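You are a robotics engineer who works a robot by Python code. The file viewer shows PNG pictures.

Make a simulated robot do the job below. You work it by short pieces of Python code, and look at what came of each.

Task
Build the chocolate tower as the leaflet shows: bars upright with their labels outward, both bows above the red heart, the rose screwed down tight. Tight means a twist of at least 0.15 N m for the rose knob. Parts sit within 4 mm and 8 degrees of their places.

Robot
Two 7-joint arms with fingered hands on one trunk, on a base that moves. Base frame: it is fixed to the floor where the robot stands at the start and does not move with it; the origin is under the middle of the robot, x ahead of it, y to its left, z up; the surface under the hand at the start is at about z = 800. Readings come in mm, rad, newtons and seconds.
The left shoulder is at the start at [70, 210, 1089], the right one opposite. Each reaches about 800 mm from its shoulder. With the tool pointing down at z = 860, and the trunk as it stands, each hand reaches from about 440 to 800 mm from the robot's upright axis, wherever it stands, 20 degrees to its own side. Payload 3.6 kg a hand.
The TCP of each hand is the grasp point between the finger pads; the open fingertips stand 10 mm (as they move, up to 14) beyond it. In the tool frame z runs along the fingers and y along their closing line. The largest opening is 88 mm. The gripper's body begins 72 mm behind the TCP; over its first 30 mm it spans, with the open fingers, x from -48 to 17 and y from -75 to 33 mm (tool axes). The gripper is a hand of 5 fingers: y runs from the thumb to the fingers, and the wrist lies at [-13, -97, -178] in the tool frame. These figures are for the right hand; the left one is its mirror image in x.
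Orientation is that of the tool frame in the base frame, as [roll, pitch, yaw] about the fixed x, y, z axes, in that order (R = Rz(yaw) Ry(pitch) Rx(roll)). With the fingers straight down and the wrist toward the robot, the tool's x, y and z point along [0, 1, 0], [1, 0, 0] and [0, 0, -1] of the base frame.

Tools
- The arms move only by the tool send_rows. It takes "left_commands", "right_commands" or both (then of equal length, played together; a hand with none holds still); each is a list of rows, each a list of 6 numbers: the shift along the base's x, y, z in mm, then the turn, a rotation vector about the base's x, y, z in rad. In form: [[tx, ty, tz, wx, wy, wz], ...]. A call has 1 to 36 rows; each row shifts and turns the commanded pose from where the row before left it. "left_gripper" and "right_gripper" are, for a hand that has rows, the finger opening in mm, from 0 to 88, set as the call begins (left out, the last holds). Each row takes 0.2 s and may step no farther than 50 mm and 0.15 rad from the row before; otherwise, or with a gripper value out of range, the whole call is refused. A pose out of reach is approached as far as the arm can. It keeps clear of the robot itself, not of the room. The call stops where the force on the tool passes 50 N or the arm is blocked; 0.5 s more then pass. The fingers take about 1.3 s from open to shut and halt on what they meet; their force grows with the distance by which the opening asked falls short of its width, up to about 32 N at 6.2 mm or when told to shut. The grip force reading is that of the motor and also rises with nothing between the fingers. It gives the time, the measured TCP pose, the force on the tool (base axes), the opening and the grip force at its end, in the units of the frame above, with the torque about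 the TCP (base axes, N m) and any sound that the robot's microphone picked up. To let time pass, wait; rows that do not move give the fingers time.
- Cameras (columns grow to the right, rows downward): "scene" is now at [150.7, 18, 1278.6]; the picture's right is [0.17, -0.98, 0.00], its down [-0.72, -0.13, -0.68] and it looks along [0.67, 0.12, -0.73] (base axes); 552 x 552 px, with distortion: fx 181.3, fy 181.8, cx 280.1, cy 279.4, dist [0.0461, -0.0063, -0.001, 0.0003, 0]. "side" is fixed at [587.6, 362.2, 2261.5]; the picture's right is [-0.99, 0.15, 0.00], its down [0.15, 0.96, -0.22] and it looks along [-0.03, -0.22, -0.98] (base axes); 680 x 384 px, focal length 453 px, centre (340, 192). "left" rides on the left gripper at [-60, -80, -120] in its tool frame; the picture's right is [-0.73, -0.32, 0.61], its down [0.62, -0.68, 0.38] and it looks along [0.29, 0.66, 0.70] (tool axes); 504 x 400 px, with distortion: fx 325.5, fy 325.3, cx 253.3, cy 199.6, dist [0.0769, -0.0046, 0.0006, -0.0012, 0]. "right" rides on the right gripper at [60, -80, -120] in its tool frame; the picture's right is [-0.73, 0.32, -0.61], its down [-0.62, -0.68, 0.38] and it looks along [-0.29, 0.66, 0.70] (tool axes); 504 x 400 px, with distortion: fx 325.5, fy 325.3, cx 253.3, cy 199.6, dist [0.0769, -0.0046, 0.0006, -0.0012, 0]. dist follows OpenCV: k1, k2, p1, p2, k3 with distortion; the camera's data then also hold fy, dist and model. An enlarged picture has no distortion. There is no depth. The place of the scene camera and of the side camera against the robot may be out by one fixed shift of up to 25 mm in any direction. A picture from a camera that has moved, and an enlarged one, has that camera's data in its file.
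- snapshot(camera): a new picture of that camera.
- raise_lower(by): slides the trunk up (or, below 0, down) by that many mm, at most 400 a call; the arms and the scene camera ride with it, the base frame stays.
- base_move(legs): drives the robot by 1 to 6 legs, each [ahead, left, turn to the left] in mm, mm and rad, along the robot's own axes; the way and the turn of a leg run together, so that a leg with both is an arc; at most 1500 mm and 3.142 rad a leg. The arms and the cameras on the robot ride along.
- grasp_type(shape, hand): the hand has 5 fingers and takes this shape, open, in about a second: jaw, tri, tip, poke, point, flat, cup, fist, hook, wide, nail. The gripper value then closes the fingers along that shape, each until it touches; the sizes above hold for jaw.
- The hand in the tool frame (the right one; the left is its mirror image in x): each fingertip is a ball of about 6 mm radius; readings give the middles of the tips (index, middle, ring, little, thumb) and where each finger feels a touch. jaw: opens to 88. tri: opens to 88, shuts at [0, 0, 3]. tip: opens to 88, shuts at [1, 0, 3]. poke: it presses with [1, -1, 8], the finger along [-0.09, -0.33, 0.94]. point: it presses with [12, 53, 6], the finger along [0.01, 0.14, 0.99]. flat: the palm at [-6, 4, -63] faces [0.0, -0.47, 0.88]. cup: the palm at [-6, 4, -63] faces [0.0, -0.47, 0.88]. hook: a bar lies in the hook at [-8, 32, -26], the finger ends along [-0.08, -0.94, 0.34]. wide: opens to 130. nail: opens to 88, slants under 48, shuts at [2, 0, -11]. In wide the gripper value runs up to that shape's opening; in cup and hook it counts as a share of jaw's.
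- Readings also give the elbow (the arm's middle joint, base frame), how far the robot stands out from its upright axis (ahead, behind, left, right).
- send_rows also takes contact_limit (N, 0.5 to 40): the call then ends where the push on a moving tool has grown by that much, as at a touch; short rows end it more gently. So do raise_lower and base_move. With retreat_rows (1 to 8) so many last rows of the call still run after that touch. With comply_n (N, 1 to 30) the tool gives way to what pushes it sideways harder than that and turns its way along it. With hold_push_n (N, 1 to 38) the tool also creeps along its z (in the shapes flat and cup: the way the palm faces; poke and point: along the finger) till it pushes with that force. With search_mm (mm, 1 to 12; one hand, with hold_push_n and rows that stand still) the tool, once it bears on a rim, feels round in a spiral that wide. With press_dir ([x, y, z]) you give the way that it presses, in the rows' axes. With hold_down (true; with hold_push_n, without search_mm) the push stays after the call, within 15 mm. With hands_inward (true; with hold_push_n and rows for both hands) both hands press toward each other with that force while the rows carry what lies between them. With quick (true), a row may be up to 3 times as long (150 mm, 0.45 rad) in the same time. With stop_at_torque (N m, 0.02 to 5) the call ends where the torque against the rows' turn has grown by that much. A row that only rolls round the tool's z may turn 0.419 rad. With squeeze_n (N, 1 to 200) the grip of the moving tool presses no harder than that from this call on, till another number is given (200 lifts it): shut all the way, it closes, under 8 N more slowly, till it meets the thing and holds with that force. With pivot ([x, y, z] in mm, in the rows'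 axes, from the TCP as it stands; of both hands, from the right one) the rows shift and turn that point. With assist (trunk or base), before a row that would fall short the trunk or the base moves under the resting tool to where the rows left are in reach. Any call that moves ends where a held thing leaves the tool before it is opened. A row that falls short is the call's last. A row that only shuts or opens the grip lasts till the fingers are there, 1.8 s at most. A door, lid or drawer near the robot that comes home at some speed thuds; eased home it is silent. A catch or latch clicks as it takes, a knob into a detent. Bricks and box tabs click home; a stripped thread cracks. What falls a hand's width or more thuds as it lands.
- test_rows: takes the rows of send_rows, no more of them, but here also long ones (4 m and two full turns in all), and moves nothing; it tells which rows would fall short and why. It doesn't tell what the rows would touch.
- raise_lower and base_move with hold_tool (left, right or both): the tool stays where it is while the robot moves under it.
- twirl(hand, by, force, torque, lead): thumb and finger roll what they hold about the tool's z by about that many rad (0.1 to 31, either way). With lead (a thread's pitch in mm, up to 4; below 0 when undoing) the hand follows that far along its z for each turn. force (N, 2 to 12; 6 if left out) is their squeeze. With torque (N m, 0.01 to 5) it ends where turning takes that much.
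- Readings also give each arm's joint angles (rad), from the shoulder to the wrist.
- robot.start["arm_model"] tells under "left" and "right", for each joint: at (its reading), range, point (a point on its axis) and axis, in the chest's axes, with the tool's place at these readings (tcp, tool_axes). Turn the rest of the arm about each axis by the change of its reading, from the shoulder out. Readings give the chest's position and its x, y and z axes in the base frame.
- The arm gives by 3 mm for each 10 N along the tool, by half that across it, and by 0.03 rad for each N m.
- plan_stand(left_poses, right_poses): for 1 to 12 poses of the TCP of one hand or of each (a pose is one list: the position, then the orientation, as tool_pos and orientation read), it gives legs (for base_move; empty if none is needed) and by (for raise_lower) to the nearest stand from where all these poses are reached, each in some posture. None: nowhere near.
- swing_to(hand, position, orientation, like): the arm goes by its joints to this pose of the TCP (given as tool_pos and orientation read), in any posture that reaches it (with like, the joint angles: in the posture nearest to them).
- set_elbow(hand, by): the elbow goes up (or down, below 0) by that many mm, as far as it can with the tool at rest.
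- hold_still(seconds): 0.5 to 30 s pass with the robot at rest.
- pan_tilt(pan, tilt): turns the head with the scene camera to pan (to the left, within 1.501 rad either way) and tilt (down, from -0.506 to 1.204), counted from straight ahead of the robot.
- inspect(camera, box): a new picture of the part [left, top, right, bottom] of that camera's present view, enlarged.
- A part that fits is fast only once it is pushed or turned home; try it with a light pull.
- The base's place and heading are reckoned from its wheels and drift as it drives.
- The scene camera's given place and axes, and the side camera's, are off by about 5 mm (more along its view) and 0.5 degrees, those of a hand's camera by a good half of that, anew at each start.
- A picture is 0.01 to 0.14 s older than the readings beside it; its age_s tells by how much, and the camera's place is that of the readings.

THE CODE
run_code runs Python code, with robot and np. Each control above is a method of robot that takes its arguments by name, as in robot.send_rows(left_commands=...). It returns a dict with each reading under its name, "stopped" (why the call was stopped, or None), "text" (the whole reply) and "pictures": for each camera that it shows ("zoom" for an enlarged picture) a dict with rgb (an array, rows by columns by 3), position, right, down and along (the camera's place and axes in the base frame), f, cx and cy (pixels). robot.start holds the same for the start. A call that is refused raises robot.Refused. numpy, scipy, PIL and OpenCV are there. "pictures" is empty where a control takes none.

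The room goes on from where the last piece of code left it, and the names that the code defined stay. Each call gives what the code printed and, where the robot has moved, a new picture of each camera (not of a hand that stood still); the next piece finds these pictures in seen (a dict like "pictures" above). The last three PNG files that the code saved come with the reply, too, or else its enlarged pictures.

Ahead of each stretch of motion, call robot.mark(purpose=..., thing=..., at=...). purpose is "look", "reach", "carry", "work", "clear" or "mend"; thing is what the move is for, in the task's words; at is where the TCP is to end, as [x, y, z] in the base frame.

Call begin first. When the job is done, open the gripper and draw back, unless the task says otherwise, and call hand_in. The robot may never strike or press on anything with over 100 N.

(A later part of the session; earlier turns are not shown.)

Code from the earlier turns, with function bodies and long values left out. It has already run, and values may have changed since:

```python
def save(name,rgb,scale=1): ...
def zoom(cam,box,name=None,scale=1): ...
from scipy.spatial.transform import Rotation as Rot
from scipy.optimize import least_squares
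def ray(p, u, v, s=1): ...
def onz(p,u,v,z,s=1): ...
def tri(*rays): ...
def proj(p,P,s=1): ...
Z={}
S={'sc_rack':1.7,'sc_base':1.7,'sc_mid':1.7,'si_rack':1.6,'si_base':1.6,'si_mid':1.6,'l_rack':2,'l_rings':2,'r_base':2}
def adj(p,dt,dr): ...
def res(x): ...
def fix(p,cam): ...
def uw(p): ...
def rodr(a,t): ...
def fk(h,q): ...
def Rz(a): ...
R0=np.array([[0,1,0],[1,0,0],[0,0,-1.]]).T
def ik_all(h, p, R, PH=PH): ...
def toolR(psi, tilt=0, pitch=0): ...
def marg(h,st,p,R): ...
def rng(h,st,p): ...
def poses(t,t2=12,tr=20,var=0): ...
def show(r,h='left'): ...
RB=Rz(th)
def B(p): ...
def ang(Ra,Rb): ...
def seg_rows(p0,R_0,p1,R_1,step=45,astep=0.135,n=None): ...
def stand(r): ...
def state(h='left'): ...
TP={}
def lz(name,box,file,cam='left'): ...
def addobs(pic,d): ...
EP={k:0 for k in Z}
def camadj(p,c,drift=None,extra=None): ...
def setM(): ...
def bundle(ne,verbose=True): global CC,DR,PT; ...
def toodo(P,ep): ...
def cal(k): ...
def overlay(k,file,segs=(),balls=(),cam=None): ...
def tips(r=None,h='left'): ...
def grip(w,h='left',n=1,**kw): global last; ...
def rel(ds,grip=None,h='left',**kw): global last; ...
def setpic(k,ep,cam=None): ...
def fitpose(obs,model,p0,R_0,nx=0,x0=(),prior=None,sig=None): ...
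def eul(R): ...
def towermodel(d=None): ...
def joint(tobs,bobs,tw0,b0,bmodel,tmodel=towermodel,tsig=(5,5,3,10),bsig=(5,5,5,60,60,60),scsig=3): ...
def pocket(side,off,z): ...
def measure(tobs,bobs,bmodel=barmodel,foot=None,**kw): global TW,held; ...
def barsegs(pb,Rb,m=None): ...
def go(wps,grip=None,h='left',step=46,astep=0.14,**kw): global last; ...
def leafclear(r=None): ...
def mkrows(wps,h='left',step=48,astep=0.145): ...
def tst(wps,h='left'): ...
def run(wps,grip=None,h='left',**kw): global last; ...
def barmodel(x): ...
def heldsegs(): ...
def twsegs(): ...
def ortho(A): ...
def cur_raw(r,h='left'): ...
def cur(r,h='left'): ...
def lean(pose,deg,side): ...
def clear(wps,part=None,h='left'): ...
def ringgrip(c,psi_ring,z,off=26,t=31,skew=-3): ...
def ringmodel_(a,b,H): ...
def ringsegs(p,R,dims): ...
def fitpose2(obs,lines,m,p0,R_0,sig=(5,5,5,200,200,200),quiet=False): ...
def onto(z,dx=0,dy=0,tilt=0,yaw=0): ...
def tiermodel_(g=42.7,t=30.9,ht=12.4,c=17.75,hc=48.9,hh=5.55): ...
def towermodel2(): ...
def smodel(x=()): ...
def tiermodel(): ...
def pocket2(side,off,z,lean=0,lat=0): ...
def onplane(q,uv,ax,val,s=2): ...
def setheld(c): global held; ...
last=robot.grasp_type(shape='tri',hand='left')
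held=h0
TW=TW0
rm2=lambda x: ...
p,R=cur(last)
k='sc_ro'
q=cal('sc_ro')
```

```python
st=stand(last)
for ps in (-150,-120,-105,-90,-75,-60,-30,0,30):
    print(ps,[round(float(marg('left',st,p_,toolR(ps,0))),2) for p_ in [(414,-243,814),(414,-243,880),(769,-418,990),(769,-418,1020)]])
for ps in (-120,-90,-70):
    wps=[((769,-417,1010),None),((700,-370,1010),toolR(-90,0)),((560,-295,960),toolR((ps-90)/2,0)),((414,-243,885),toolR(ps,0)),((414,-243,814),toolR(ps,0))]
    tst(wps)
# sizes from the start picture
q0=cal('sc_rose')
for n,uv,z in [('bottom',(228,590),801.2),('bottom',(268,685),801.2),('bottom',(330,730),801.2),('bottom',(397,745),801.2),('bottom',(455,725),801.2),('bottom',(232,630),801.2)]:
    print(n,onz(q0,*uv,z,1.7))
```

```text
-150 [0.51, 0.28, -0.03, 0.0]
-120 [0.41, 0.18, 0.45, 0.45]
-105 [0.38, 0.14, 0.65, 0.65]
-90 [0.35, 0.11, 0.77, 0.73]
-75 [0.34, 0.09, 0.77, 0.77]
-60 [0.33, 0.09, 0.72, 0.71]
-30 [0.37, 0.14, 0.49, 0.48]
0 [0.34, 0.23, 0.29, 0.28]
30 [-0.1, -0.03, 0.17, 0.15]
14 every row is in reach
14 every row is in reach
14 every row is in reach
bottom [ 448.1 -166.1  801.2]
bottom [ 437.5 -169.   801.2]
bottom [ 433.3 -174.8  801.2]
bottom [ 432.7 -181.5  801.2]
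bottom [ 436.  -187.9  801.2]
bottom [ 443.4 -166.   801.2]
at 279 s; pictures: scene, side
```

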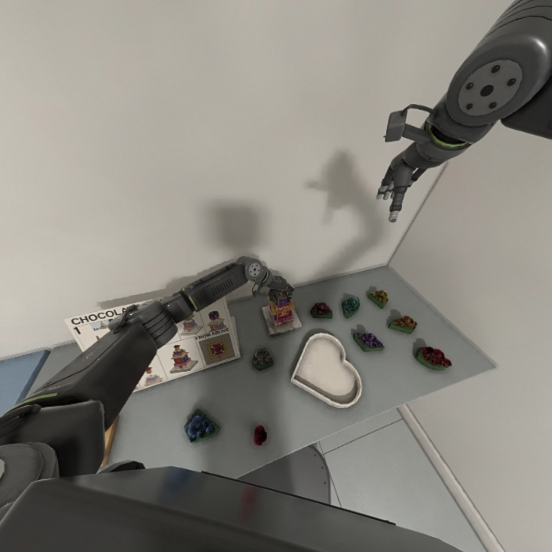

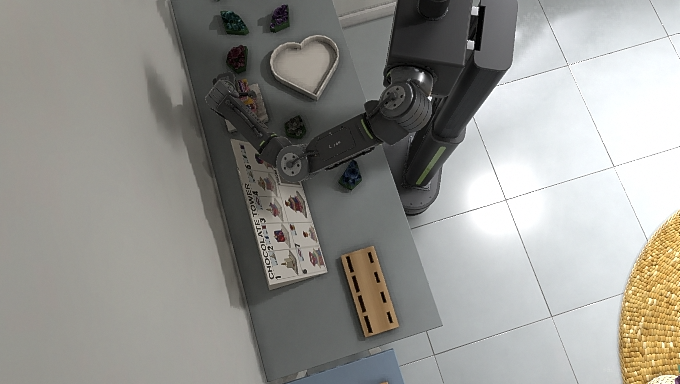

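```python
robot.mark(purpose='clear',thing='small pink ring',at=B([769,-417,1008]).tolist())
grip(76)
p_now=uw(cur(last)[0])
run([(p_now+[0,0,25],None),(p_now+[0,0,58],None)])
robot.mark(purpose='reach',thing='rose knob',at=B([414,-243,815]).tolist())
wps=[((700,-370,1012),toolR(-92,0)),((560,-295,965),toolR(-94,0)),((440,-250,895),toolR(-96,0)),((414,-243,878),toolR(-96,0))]
if tst(wps) and clear(wps)>20:
    run(wps)
    last=robot.grasp_type(shape='tip',hand='left');show(last);state();print(last['left_fingertips'])
    lz('l_roa',[230,200,380,350],'a.png');EP['l_roa']=2
    k='sc_tw20';Z[k]=zoom('scene',[258,282,304,328],'c.png',1.7);S[k]=1.7;EP[k]=2;setM()
```

```text
stopped: None | t 280.2 | pos [822.3, -299.7, 948.1] [3.133, 0.015, 0.111] | F [0.3, 0.3, -0.3] M [-0.03, -0.01, -0.05] | w 75.9 0.1
  q [0.927, 0.51, -1.084, 1.276, 1.375, -0.974, -0.611] elbow [637.7, 23.5, 1154.5] tips [-7.7, 43.3, 3.1] [-0.3, -44.7, 2.0] {}
  table pose [ 769.  -417.1  949.5] psi,tilt,pitch [-92.1  -0.9  -0.4]
stopped: None | t 281.2 | pos [822.1, -299.7, 1005.8] [3.133, 0.014, 0.111] | F [0.0, -0.2, 0.0] M [0.0, 0.01, 0.01] | w 75.3 0.0
  q [1.0, 0.545, -1.056, 1.381, 1.377, -1.072, -0.511] elbow [645.7, 33.8, 1173.9] tips [-7.1, 44.5, 3.2] [-0.3, -44.7, 2.0] {}
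  table pose [ 770.4 -417.6 1006.4] psi,tilt,pitch [-92.1  -1.   -0.5]
11 every row is in reach
leaflet clearance (103.1, array([ 700., -370., 1012.]), 6)
stopped: None | t 284.2 | pos [442.1, -181.1, 876.7] [-3.14, -0.007, 0.04] | F [0.0, 1.1, 0.3] M [0.02, 0.01, 0.02] | w 75.3 0.1
  q [0.07, 0.988, -1.288, 2.386, 0.166, -0.801, 0.222] elbow [474.9, 199.9, 1121.4] tips [-7.1, 44.5, 3.2] [-0.3, -44.7, 2.0] {}
  table pose [ 411.3 -243.9  877.2] psi,tilt,pitch [-96.3   0.4  -0. ]
stopped: None | t 285.1 | pos [441.9, -180.9, 876.8] [-3.138, -0.007, 0.04] | F [-0.1, 0.2, 1.0] M [-0.02, 0.0, 0.0] | w 86.9 0.0
  q [0.072, 0.988, -1.288, 2.386, 0.166, -0.801, 0.222] elbow [474.9, 199.9, 1121.4] tips [-0.5, 48.8, 2.0] [0.1, -50.5, 1.0] {}
  table pose [ 411.2 -243.7  877.3] psi,tilt,pitch [-96.3   0.4  -0. ]
[[-0.5, 48.8, 2.0], [8.1, -3.6, -34.6], [21.0, -5.8, -45.5], [30.2, -7.1, -52.6], [0.1, -50.5, 1.0]]
at 285 s; pictures: scene, left, side, a.png, c.png
```

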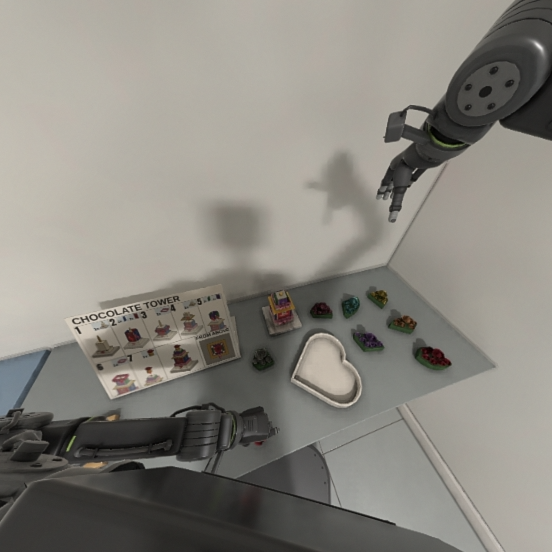

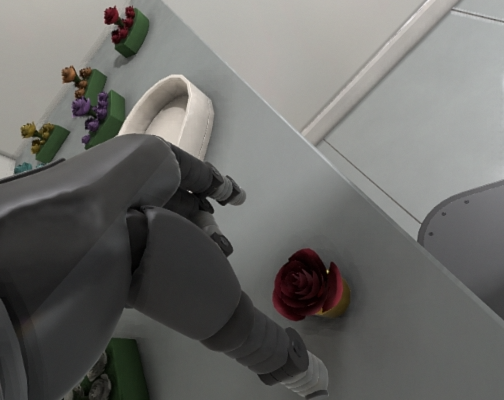

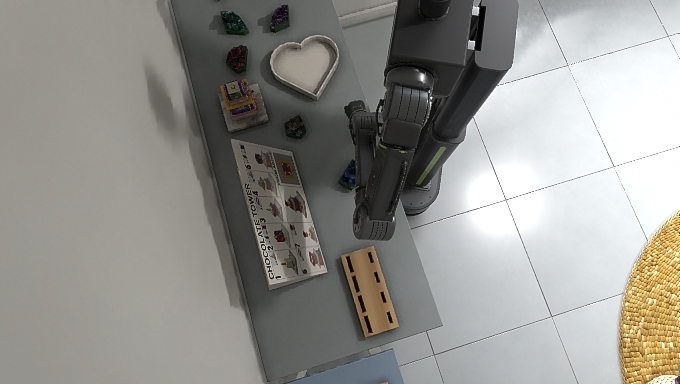

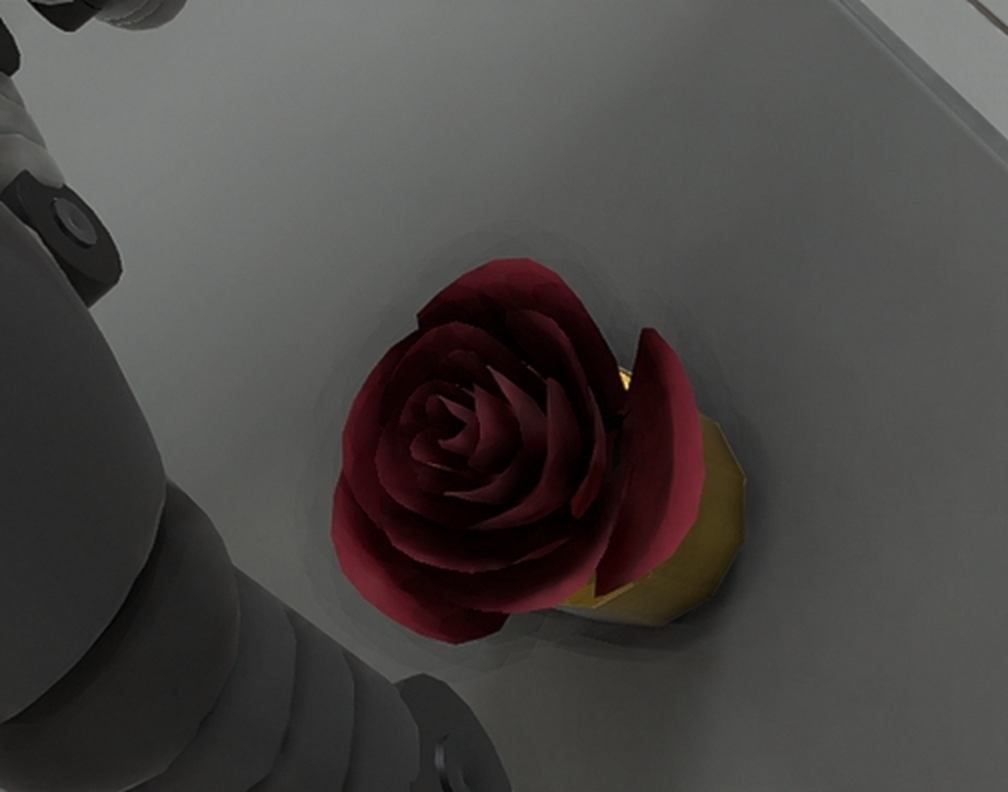

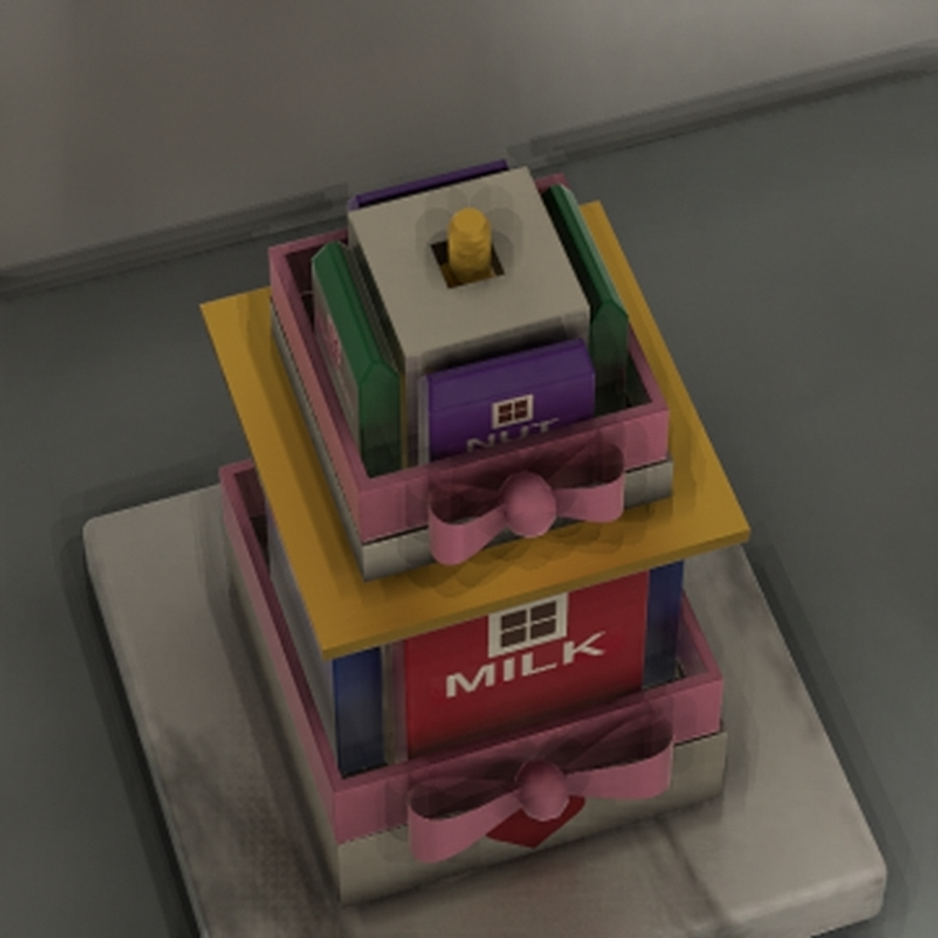

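```python
q=cal('l_roa')
V=np.array([uw(onz(q,*uv,801.2,2))[:2] for uv in [(718,420),(746,481),(742,548),(713,598),(660,625)]]);print(V,np.linalg.norm(np.diff(V,axis=0),axis=1))
s=least_squares(lambda v:np.linalg.norm(V-v[:2],axis=1)-v[2],[414,-243,13]);print(s.x,s.fun)
s2=least_squares(lambda v:np.linalg.norm(V-v[:2],axis=1)-13.3,[414,-243]);print(s2.x)
cK=s2.x
def closest(q,uv,s,c):
    o,d=ray(q,*uv,s);o=uw(o);d=uw(d);t=np.dot(c-o[:2],d[:2])/np.dot(d[:2],d[:2]);P=o+t*d;return P,np.linalg.norm(P[:2]-c)
print('bud',closest(q,(448,415),2,cK),closest(q,(436,396),2,cK))
print('bud start',closest(cal('sc_rose'),(492,425),1.7,uw(np.array([445.6,-179,0]))[:2]))
def tri2(a,b):
    A=[];bb=[]
    for (k,uv,sh) in (a,b):
        o,d=ray(cal(k),*uv,S[k]);o=o+sh;d=d/np.linalg.norm(d);M=np.eye(3)-np.outer(d,d);A.append(M);bb.append(M@o)
    A=np.vstack(A);bb=np.concatenate(bb);x=np.linalg.lstsq(A,bb,rcond=None)[0];return uw(x),np.linalg.norm(A@x-bb)
z3=np.zeros(3)
print('petal front tip R',tri2(('l_roa',(645,328),z3),('sc_ro',(522,655),z3)))
print('petal front tip L',tri2(('l_roa',(596,597),z3),('sc_ro',(323,545),z3)))
print('bud',tri2(('l_roa',(452,420),z3),('sc_ro',(468,455),z3)))
print('right petal tip',tri2(('l_roa',(418,315),z3),('sc_ro',(608,405),z3)))
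out=[(465,238),(410,262),(343,355),(350,395),(318,505),(322,610),(360,690),(440,716),(500,695),(525,660),(590,610),(629,500),(608,405),(590,370),(555,305),(510,255)]
print(np.round([uw(onz(cal('sc_ro'),*uv,835,1.7))[:2]-cK for uv in out],1).tolist())
```

```text
[[ 400.7 -245.5]
 [ 402.4 -237.9]
 [ 407.5 -232.3]
 [ 413.7 -230.1]
 [ 420.7 -231.6]] [7.8 7.5 6.6 7.2]
[ 414.8 -244.3   14.1] [ 0.1 -0.1 -0.   0.2 -0.1]
[ 414.3 -243.5]
bud (array([ 413.1, -244.2,  846.2]), np.float64(1.3219770356453489)) (array([ 412. , -244.9,  849.3]), np.float64(2.617251627504559))
bud start (array([ 414.9, -242. ,  844.2]), np.float64(0.26903886342794187))
petal front tip R (array([ 395.7, -245.9,  828.9]), np.float64(0.7460495614425244))
petal front tip L (array([ 413.4, -225.3,  834.7]), np.float64(1.166566770552705))
bud (array([ 414.5, -244.9,  843.4]), np.float64(0.5944224489473559))
right petal tip (array([ 414.3, -261.8,  835.6]), np.float64(1.0349293739695167))
[[21.7, -5.1], [21.4, 1.9], [15.1, 11.8], [11.1, 11.7], [2.2, 17.6], [-7.4, 19.1], [-15.7, 16.3], [-20.8, 7.8], [-21.1, 0.7], [-19.0, -2.9], [-16.9, -11.3], [-8.6, -18.2], [0.8, -18.0], [4.6, -16.8], [12.0, -14.2], [18.4, -10.0]]
at 285 s; pictures: none, as the robot has not moved
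```

```python
cK=np.array([414.7,-244.1])
def oncyl(q,uv,s,c,r):
    o,d=ray(q,*uv,s);o=uw(o);d=uw(d);a=d[:2]@d[:2];b=2*d[:2]@(o[:2]-c);cc=(o[:2]-c)@(o[:2]-c)-r*r;D=b*b-4*a*cc
    return [o+t*d for t in ((-b-np.sqrt(D))/2/a,(-b+np.sqrt(D))/2/a)] if D>0 else None
print(oncyl(q,(596,607),2,cK,13.8))
c0_=uw(np.array([445.9,-179.3,0]))[:2]
for uv in [(330,632),(395,668),(470,672),(290,590)]: print(oncyl(cal('sc_rose'),uv,1.7,c0_,13.6)[0])
for a,b,nm in [(('l_s1f',(103,246),z3),('sc_s1f',(437,92),np.array([2.3,.5,-2.5])),'open40'),(('l_s1b',(148,122),z3),('sc_s1b',(372,143),np.array([.5,1.5,.6])),'held')]:
    x,e=tri2(a,b);p,R=TP[a[0]];print(nm,R.T@(B(x)-p),e)
zoom('left',[305,275,365,335],'a.png',2);zoom('left',[170,160,270,270],'b.png',2);
```

```text
[array([ 421. , -231.8,  816.3]), array([ 427.9, -240.2,  795.8])]
[ 406.2 -232.1  816.8]
[ 402.2 -237.6  816.8]
[ 401.5 -244.8  817.7]
[ 411.1 -229.5  816.3]
open40 [  0.9   0.2 -28.1] 1.1480156428651556
held [-14.6  -8.1 -50.8] 2.037444103459561
at 285 s; pictures: a.png, b.png
```

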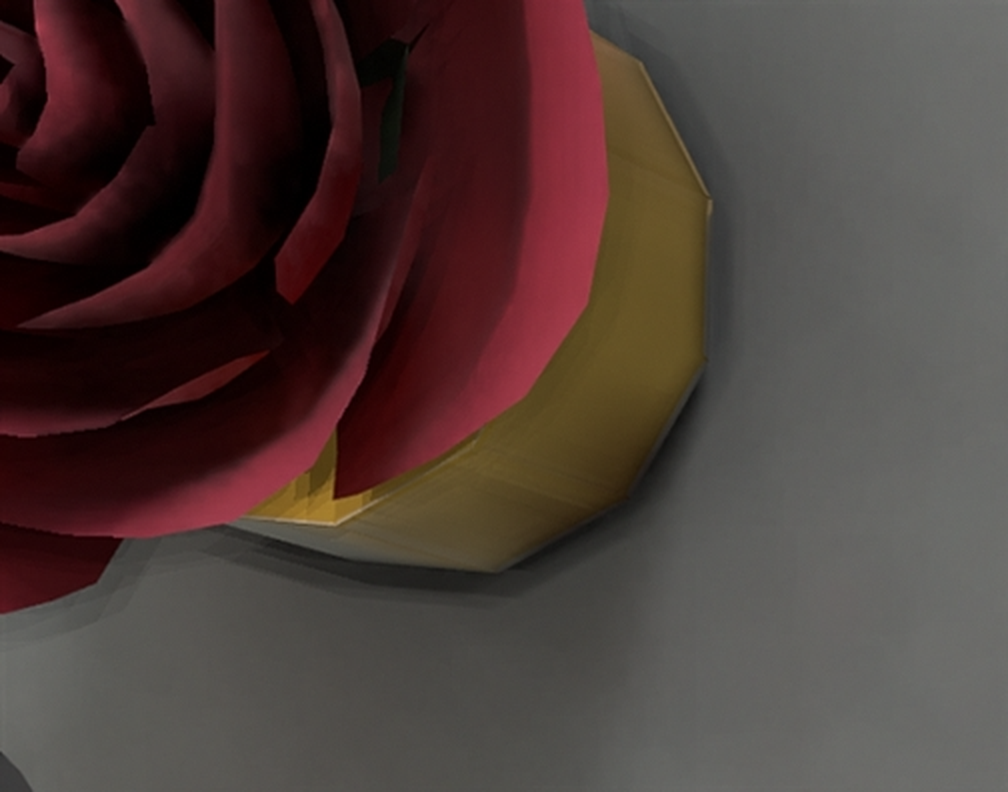

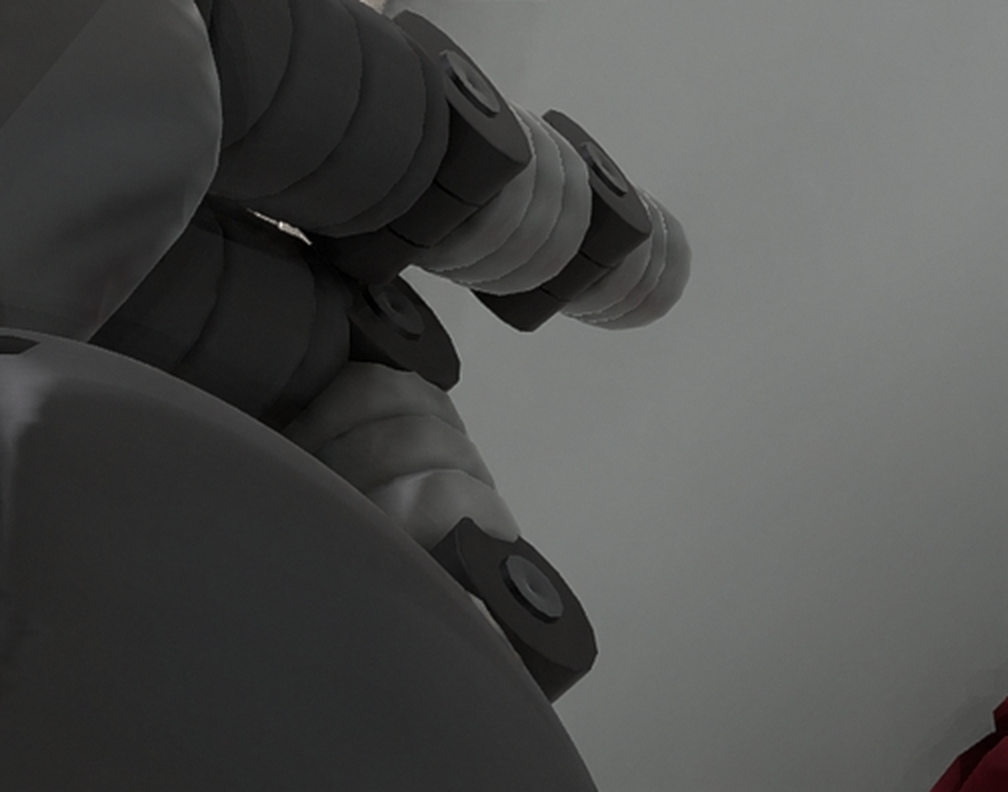

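```python
rel([(3.2,-1.1,-27)],grip=50)
p_now=uw(cur(last)[0]);T=tips();print(uw((T[0]+T[4])/2),last['left_fingertips'])
lz('l_rob',[200,180,380,360],'a.png');EP['l_rob']=2;setM()
```

```text
stopped: None | t 286.7 | pos [447.4, -180.9, 848.4] [-3.14, -0.005, 0.037] | F [0.7, 0.3, -0.6] M [0.0, -0.01, -0.05] | w 48.8 0.1
  q [0.07, 0.958, -1.295, 2.285, 0.168, -0.73, 0.202] elbow [471.0, 194.0, 1113.7] tips [-0.1, 31.7, 3.2] [-0.3, -31.8, 2.0] {}
  table pose [ 416.7 -245.6  849.9] psi,tilt,pitch [-96.2   0.3  -0. ]
[ 416.5 -245.5  847.3] [[-0.1, 31.7, 3.2], [8.3, -2.5, -39.9], [21.0, -5.8, -45.5], [30.2, -7.1, -52.6], [-0.3, -31.8, 2.0]]
at 287 s; pictures: scene, left, side, a.png
```

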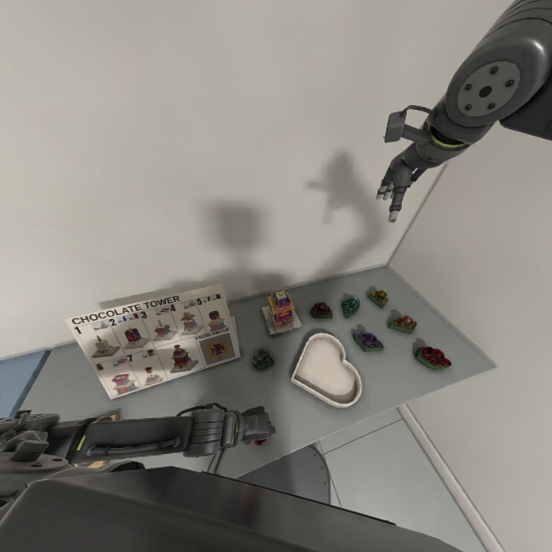

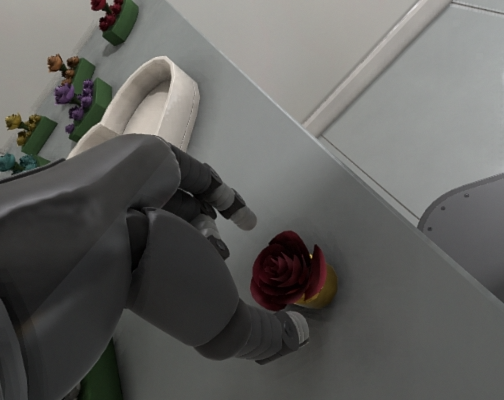

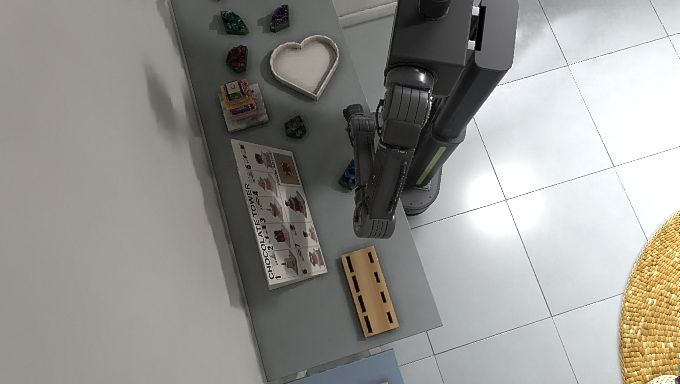

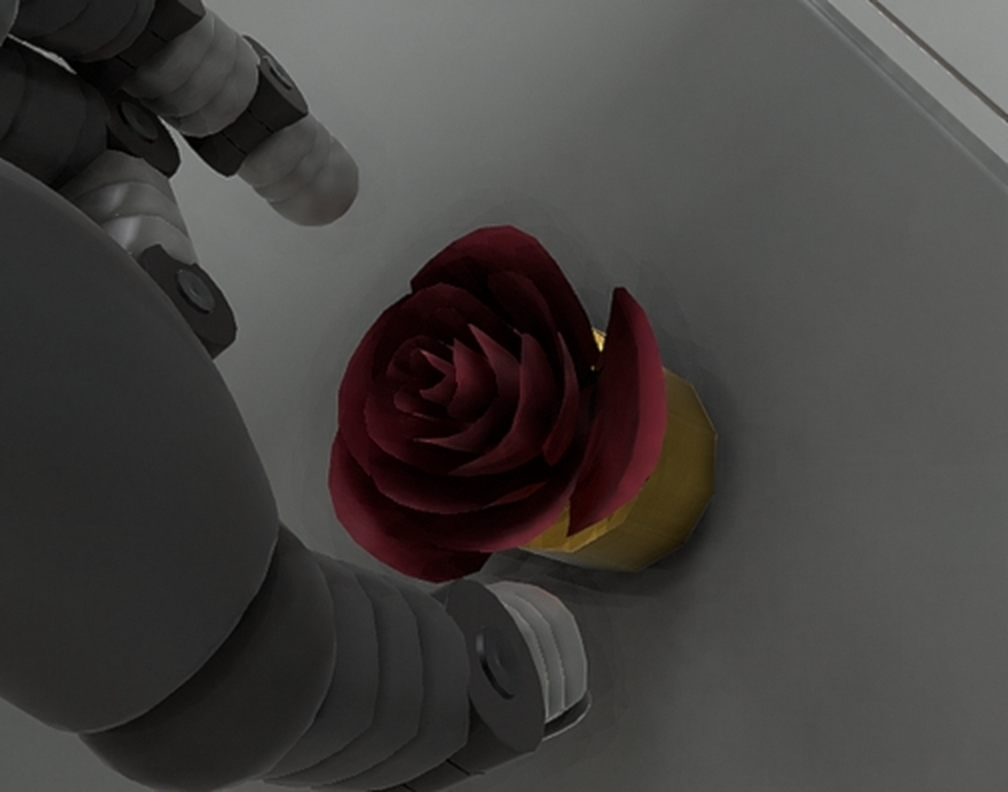

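```python
q=cal('l_rob')
V=np.array([uw(onz(q,*uv,801.2,2))[:2] for uv in [(690,382),(718,437),(714,499),(688,546),(635,571)]])
s2=least_squares(lambda v:np.linalg.norm(V-v[:2],axis=1)-14,[414,-243]);print(s2.x,s2.fun,np.linalg.norm(np.diff(V,axis=0),axis=1))
T=tips();mid=uw((T[0]+T[4])/2);d=s2.x-mid[:2];print(d)
d=np.clip(d,-3,3)
rel([(d[0],d[1],-10),(0,0,-10),(0,0,-6),(0,0,-5),(0,0,-4.5)],contact_limit=2)
print(last['left_touch'],last['left_fingertips'])
lz('l_roc',[170,170,350,350],'a.png');EP['l_roc']=2;setM()
```

```text
[ 415.8 -244.3] [-0.1 -0.1  0.   0.3 -0.3] [8.  7.5 6.5 7.7]
[-0.8  1.3]
stopped: stopped in row 5 (left hand): the force on the tool changed by as much as was asked; the commanded pose now lies on the row's line, as far along as the tool got | t 288.8 | pos [445.8, -178.6, 823.8] [3.14, -0.008, 0.039] | F [-0.1, 0.1, 0.8] M [-0.01, 0.0, -0.01] | w 48.8 0.0
  q [0.07, 0.934, -1.325, 2.196, 0.131, -0.661, 0.218] elbow [468.5, 188.0, 1106.9] tips [-0.1, 31.7, 3.2] [-0.3, -31.8, 2.0] {'left_touch': [None, [8.8, 17.0, -18.9], None, None, None]}
  table pose [ 414.1 -243.7  824.8] psi,tilt,pitch [-96.4   0.4   0. ]
[None, [8.8, 17.0, -18.9], None, None, None] [[-0.1, 31.7, 3.2], [8.3, -2.5, -39.9], [21.0, -5.8, -45.5], [30.2, -7.1, -52.6], [-0.3, -31.8, 2.0]]
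at 289 s; pictures: scene, left, side, a.png
```

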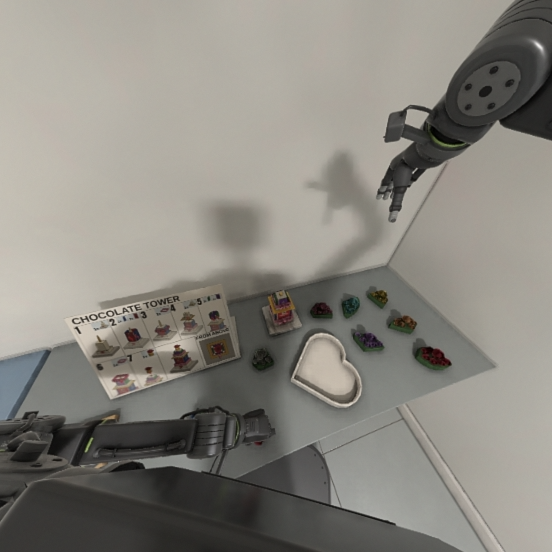

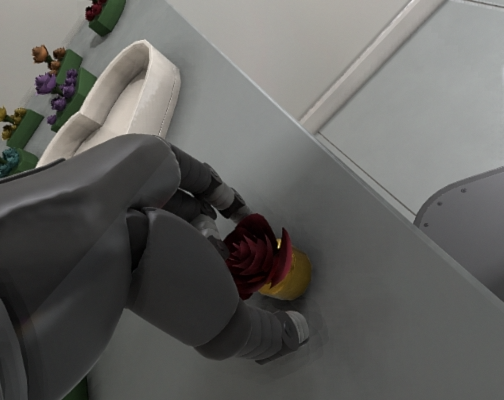

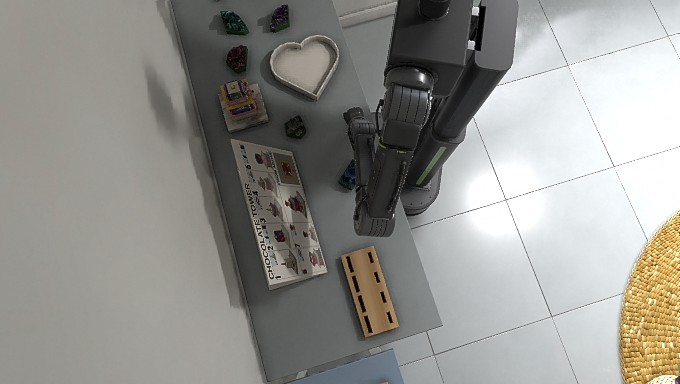

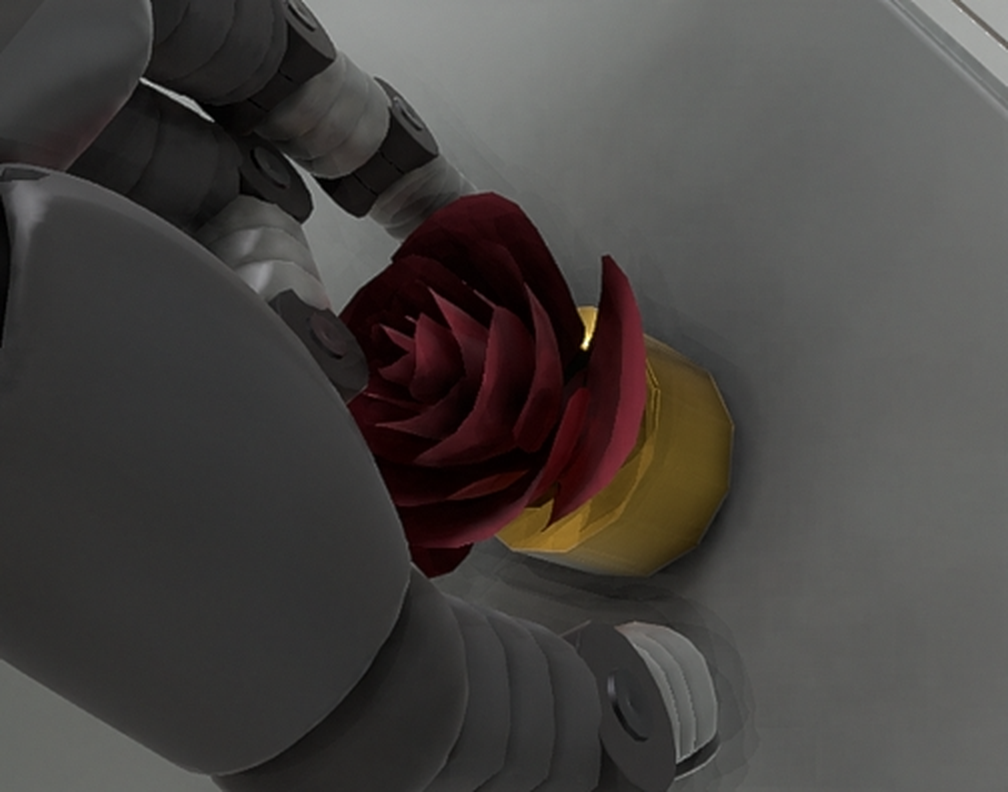

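```python
q=cal('l_roc')
V=np.array([uw(onz(q,*uv,801.2,2))[:2] for uv in [(712,375),(735,427),(730,490),(700,543),(645,576)]])
s2=least_squares(lambda v:np.linalg.norm(V-v[:2],axis=1)-14,[414,-243]);print(s2.x,s2.fun,np.linalg.norm(np.diff(V,axis=0),axis=1))
T=tips();mid=uw((T[0]+T[4])/2);d=s2.x-mid[:2];print(d)
p,R=cur(last);print('touch',uw(p+R@np.array(last['left_touch'][1]))-np.r_[s2.x,801.2])
d=np.clip(d,-2,2)
rel([(d[0],d[1],11)])
lz('l_rod',[190,180,370,360],'a.png');EP['l_rod']=2;setM()
```

```text
[ 414.6 -244.2] [-0.1  0.   0.   0.  -0.1] [7.1 7.1 6.8 7.8]
[ 0.7 -0.6]
touch [  6.2 -17.4  42.6]
stopped: None | t 289.5 | pos [445.5, -178.4, 835.1] [-3.141, -0.008, 0.039] | F [0.1, -0.1, -0.1] M [0.0, -0.02, -0.02] | w 48.8 0.0
  q [0.075, 0.949, -1.321, 2.236, 0.143, -0.689, 0.22] elbow [472.2, 192.3, 1110.7] tips [-0.1, 31.7, 3.2] [-0.3, -31.8, 2.0] {}
  table pose [ 415.  -242.9  835.8] psi,tilt,pitch [-96.3   0.3  -0. ]
at 290 s; pictures: scene, left, side, a.png
```

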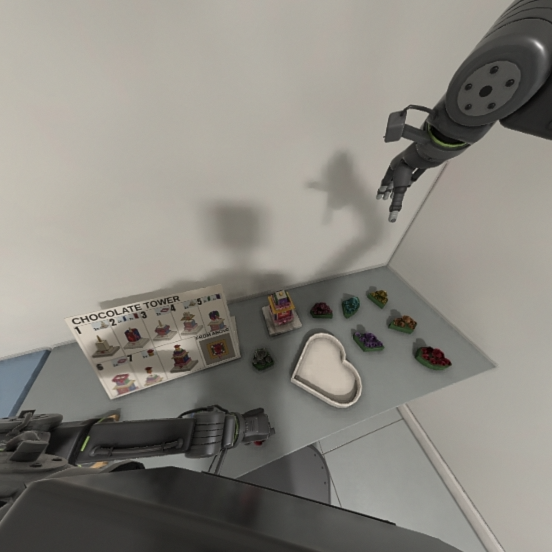

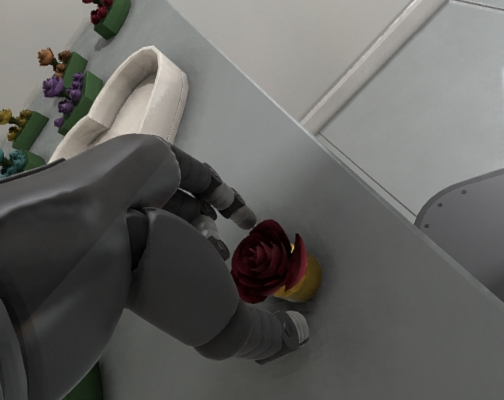

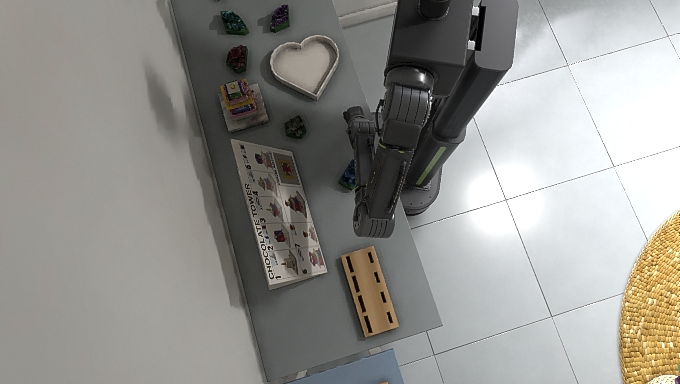

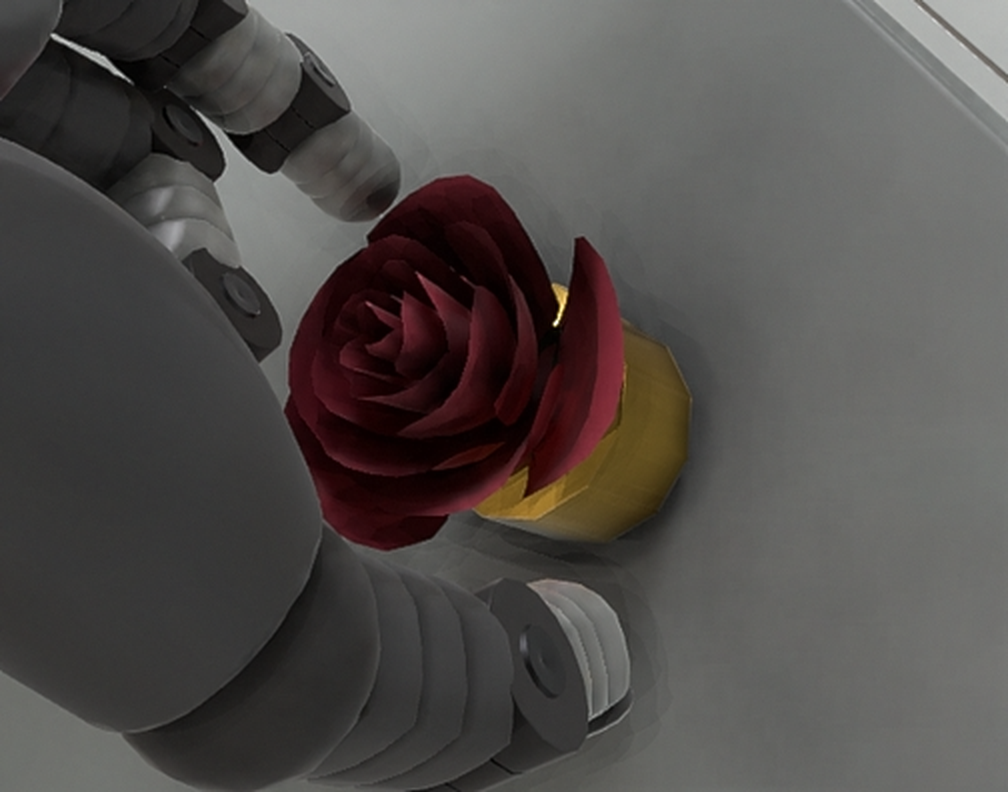

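```python
q=cal('l_rod')
V=np.array([uw(onz(q,*uv,801.2,2))[:2] for uv in [(672,348),(693,402),(688,460),(660,511),(606,543)]])
s2=least_squares(lambda v:np.linalg.norm(V-v[:2],axis=1)-14,[414,-243]);print(s2.x,s2.fun,np.linalg.norm(np.diff(V,axis=0),axis=1))
T=tips();mid=uw((T[0]+T[4])/2);d=s2.x-mid[:2];print(d);Vk=V-s2.x
d=np.clip(d*0.8,-1.5,1.5)
rel([(d[0],d[1],0),(0,0,0),(0,0,0)],grip=0,squeeze_n=7.5)
print(last['left_touch'],last['left_fingertips'])
lz('l_roe',[190,180,370,360],'a.png');EP['l_roe']=2;setM()
```

```text
[ 414.9 -244. ] [ 0.1 -0.1 -0.1  0.1  0.1] [7.3 6.8 6.8 7.9]
[ 0.1 -1.2]
stopped: None | t 291.4 | pos [446.6, -179.8, 835.0] [-3.141, -0.008, 0.039] | F [0.5, -0.5, -0.5] M [0.02, -0.03, 0.02] | w 32.0 7.3
  q [0.077, 0.946, -1.321, 2.234, 0.143, -0.689, 0.218] elbow [471.7, 192.7, 1110.0] tips [0.1, 21.6, 2.8] [0.0, -23.3, 2.2] {'left_touch': [[-0.6, 18.2, 3.9], None, None, None, [-0.8, -18.6, 1.8]]}
  table pose [ 415.5 -243.   834.7] psi,tilt,pitch [-96.4   0.4   0.1]
[[-0.6, 18.2, 3.9], None, None, None, [-0.8, -18.6, 1.8]] [[0.1, 21.6, 2.8], [6.1, -2.3, -47.4], [21.1, -5.3, -51.2], [29.8, -5.7, -56.9], [0.0, -23.3, 2.2]]
at 291 s; pictures: scene, left, side, a.png
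```

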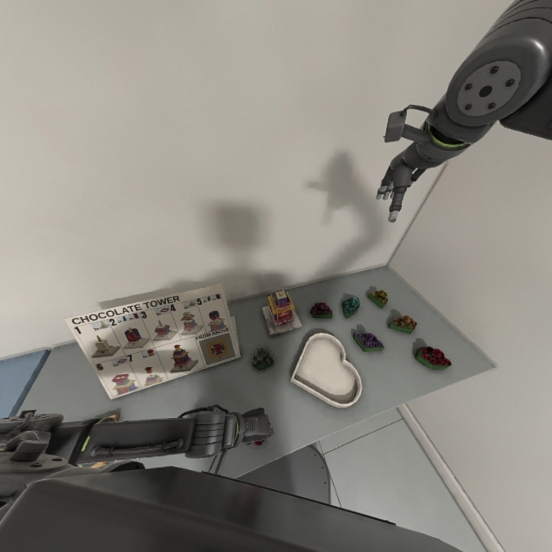

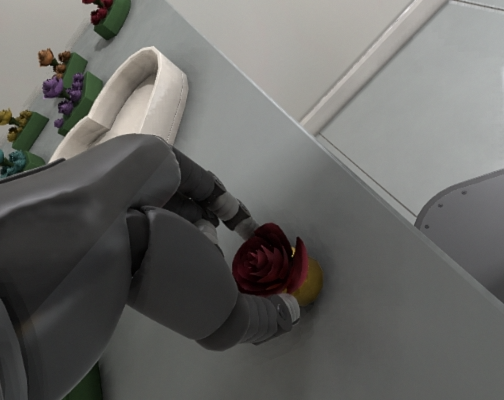

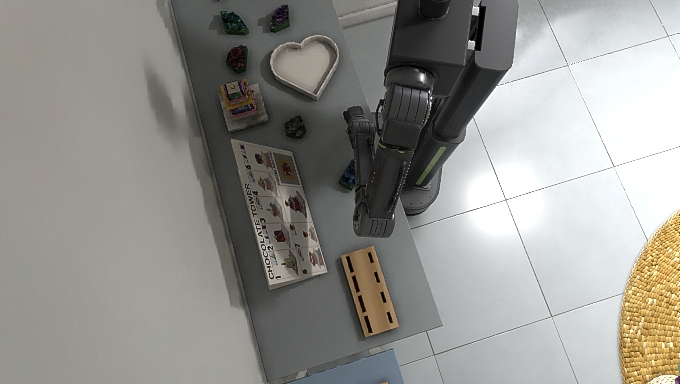

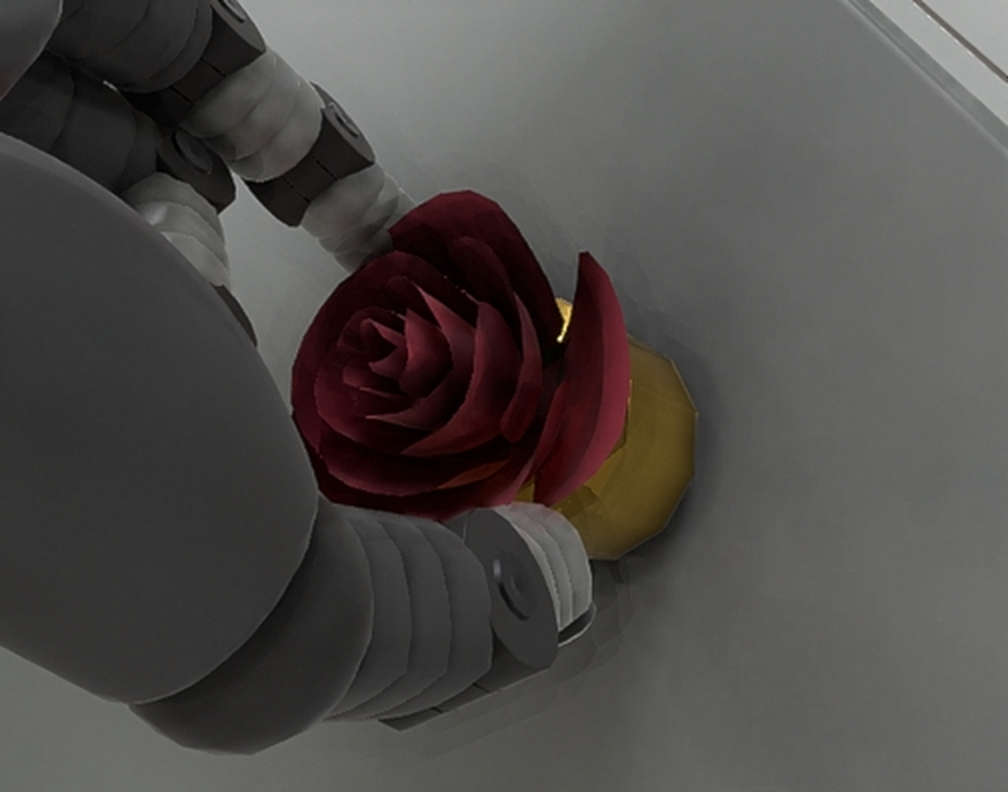

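```python
q=cal('l_roe');uvs=[(676,362),(697,416),(692,474),(664,525),(611,559)]
V=np.array([uw(onz(q,*uv,801.2,2))[:2] for uv in uvs])
s2=least_squares(lambda v:np.linalg.norm(V-v[:2],axis=1)-14,[414,-243]);print(s2.x,s2.fun,np.degrees(np.arctan2(*(V-s2.x).T[::-1])))
p,R=cur(last);held=(R.T@(B([*s2.x,801.2])-p),R.T@RB);print(held[0]);heldR0=held
KM={'k%d'%i:(*(v-s2.x),0) for i,v in enumerate(V)}
for n,uv,z in [('petR',(584,252),27.7),('bud',(390,345),42.2),('petT',(391,230),34.4)]:
    KM[n]=tuple(uw(onz(q,*uv,801.2+z,2))-np.r_[s2.x,801.2])
print(KM)
TW=(B([769.5,-418.3,824.5]),RB@Rz(np.radians(0.6)))
hv,Rh=onto(170,yaw=6);print(hv,Rot.from_matrix(Rh@R0.T).as_euler('ZXY',degrees=True))
p_now=uw(p)
wps=[(p_now+[0,0,12],None),(p_now+[4,-1,45],None),((470,-262,925),toolR(-95,0)),((570,-310,990),toolR(-93,0)),((690,-378,1036),toolR(-91,0)),((hv[0]-14,hv[1]+7,hv[2]+8),Rh),(hv,Rh,2)]
ok=tst(wps);cl=clear(wps,[[0,0,0]])
if ok and cl>25:
    robot.mark(purpose='carry',thing='rose knob',at=B(onto(155,yaw=6)[0]).tolist())
    run(wps);print(leafclear())
    lz('l_rof',[190,180,370,360],'a.png');EP['l_rof']=2
    lz('l_rog',[220,200,420,400],'b.png');EP['l_rog']=2
    k='sc_rof';Z[k]=zoom('scene',[260,272,302,314],'c.png',1.7);S[k]=1.7;EP[k]=2;setM()
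```

```text
[ 415.8 -241.8] [ 0.1 -0.  -0.1 -0.   0.1] [-178.2  152.2  124.4   96.8   64.5]
[-0.  -1.1 33.5]
{'k0': (np.float64(-14.132286277873618), np.float64(-0.44629358115525974), 0), 'k1': (np.float64(-12.35820228900252), np.float64(6.526358383845519), 0), 'k2': (np.float64(-7.8623213725856544), np.float64(11.46883726506087), 0), 'k3': (np.float64(-1.6437072985900159), np.float64(13.870616196854911), 0), 'k4': (np.float64(6.090182647364429), np.float64(12.761055316691909), 0), 'petR': (np.float64(-19.857117391134977), np.float64(-1.9918375102665493), np.float64(27.700000000000045)), 'bud': (np.float64(-1.3813906445424777), np.float64(-0.017989706558608987), np.float64(42.200000000000045)), 'petT': (np.float64(-4.817108909999831), np.float64(-17.407236479213054), np.float64(34.39999999999998))}
[ 769.3 -419.5 1028. ] [-89.8   0.4   0.1]
15 every row is in reach
leaflet clearance (122.6, array([ 654., -358., 1022.]), 4)
stopped: None | t 295.0 | pos [823.7, -303.2, 1028.0] [3.138, -0.006, 0.153] | F [0.0, -0.2, -0.2] M [0.0, 0.05, 0.01] | w 31.6 7.8
  q [1.007, 0.55, -1.016, 1.44, 1.307, -1.114, -0.415] elbow [646.4, 32.7, 1178.5] tips [0.1, 21.6, 2.8] [0.0, -23.3, 2.2] {'left_touch': [[0.1, 18.2, 3.0], None, None, None, [-0.8, -19.0, 2.2]]}
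  table pose [ 770.4 -419.7 1029. ] psi,tilt,pitch [-89.7   0.3  -0.2]
146.1
at 295 s; pictures: scene, left, side, a.png, b.png, c.png
```

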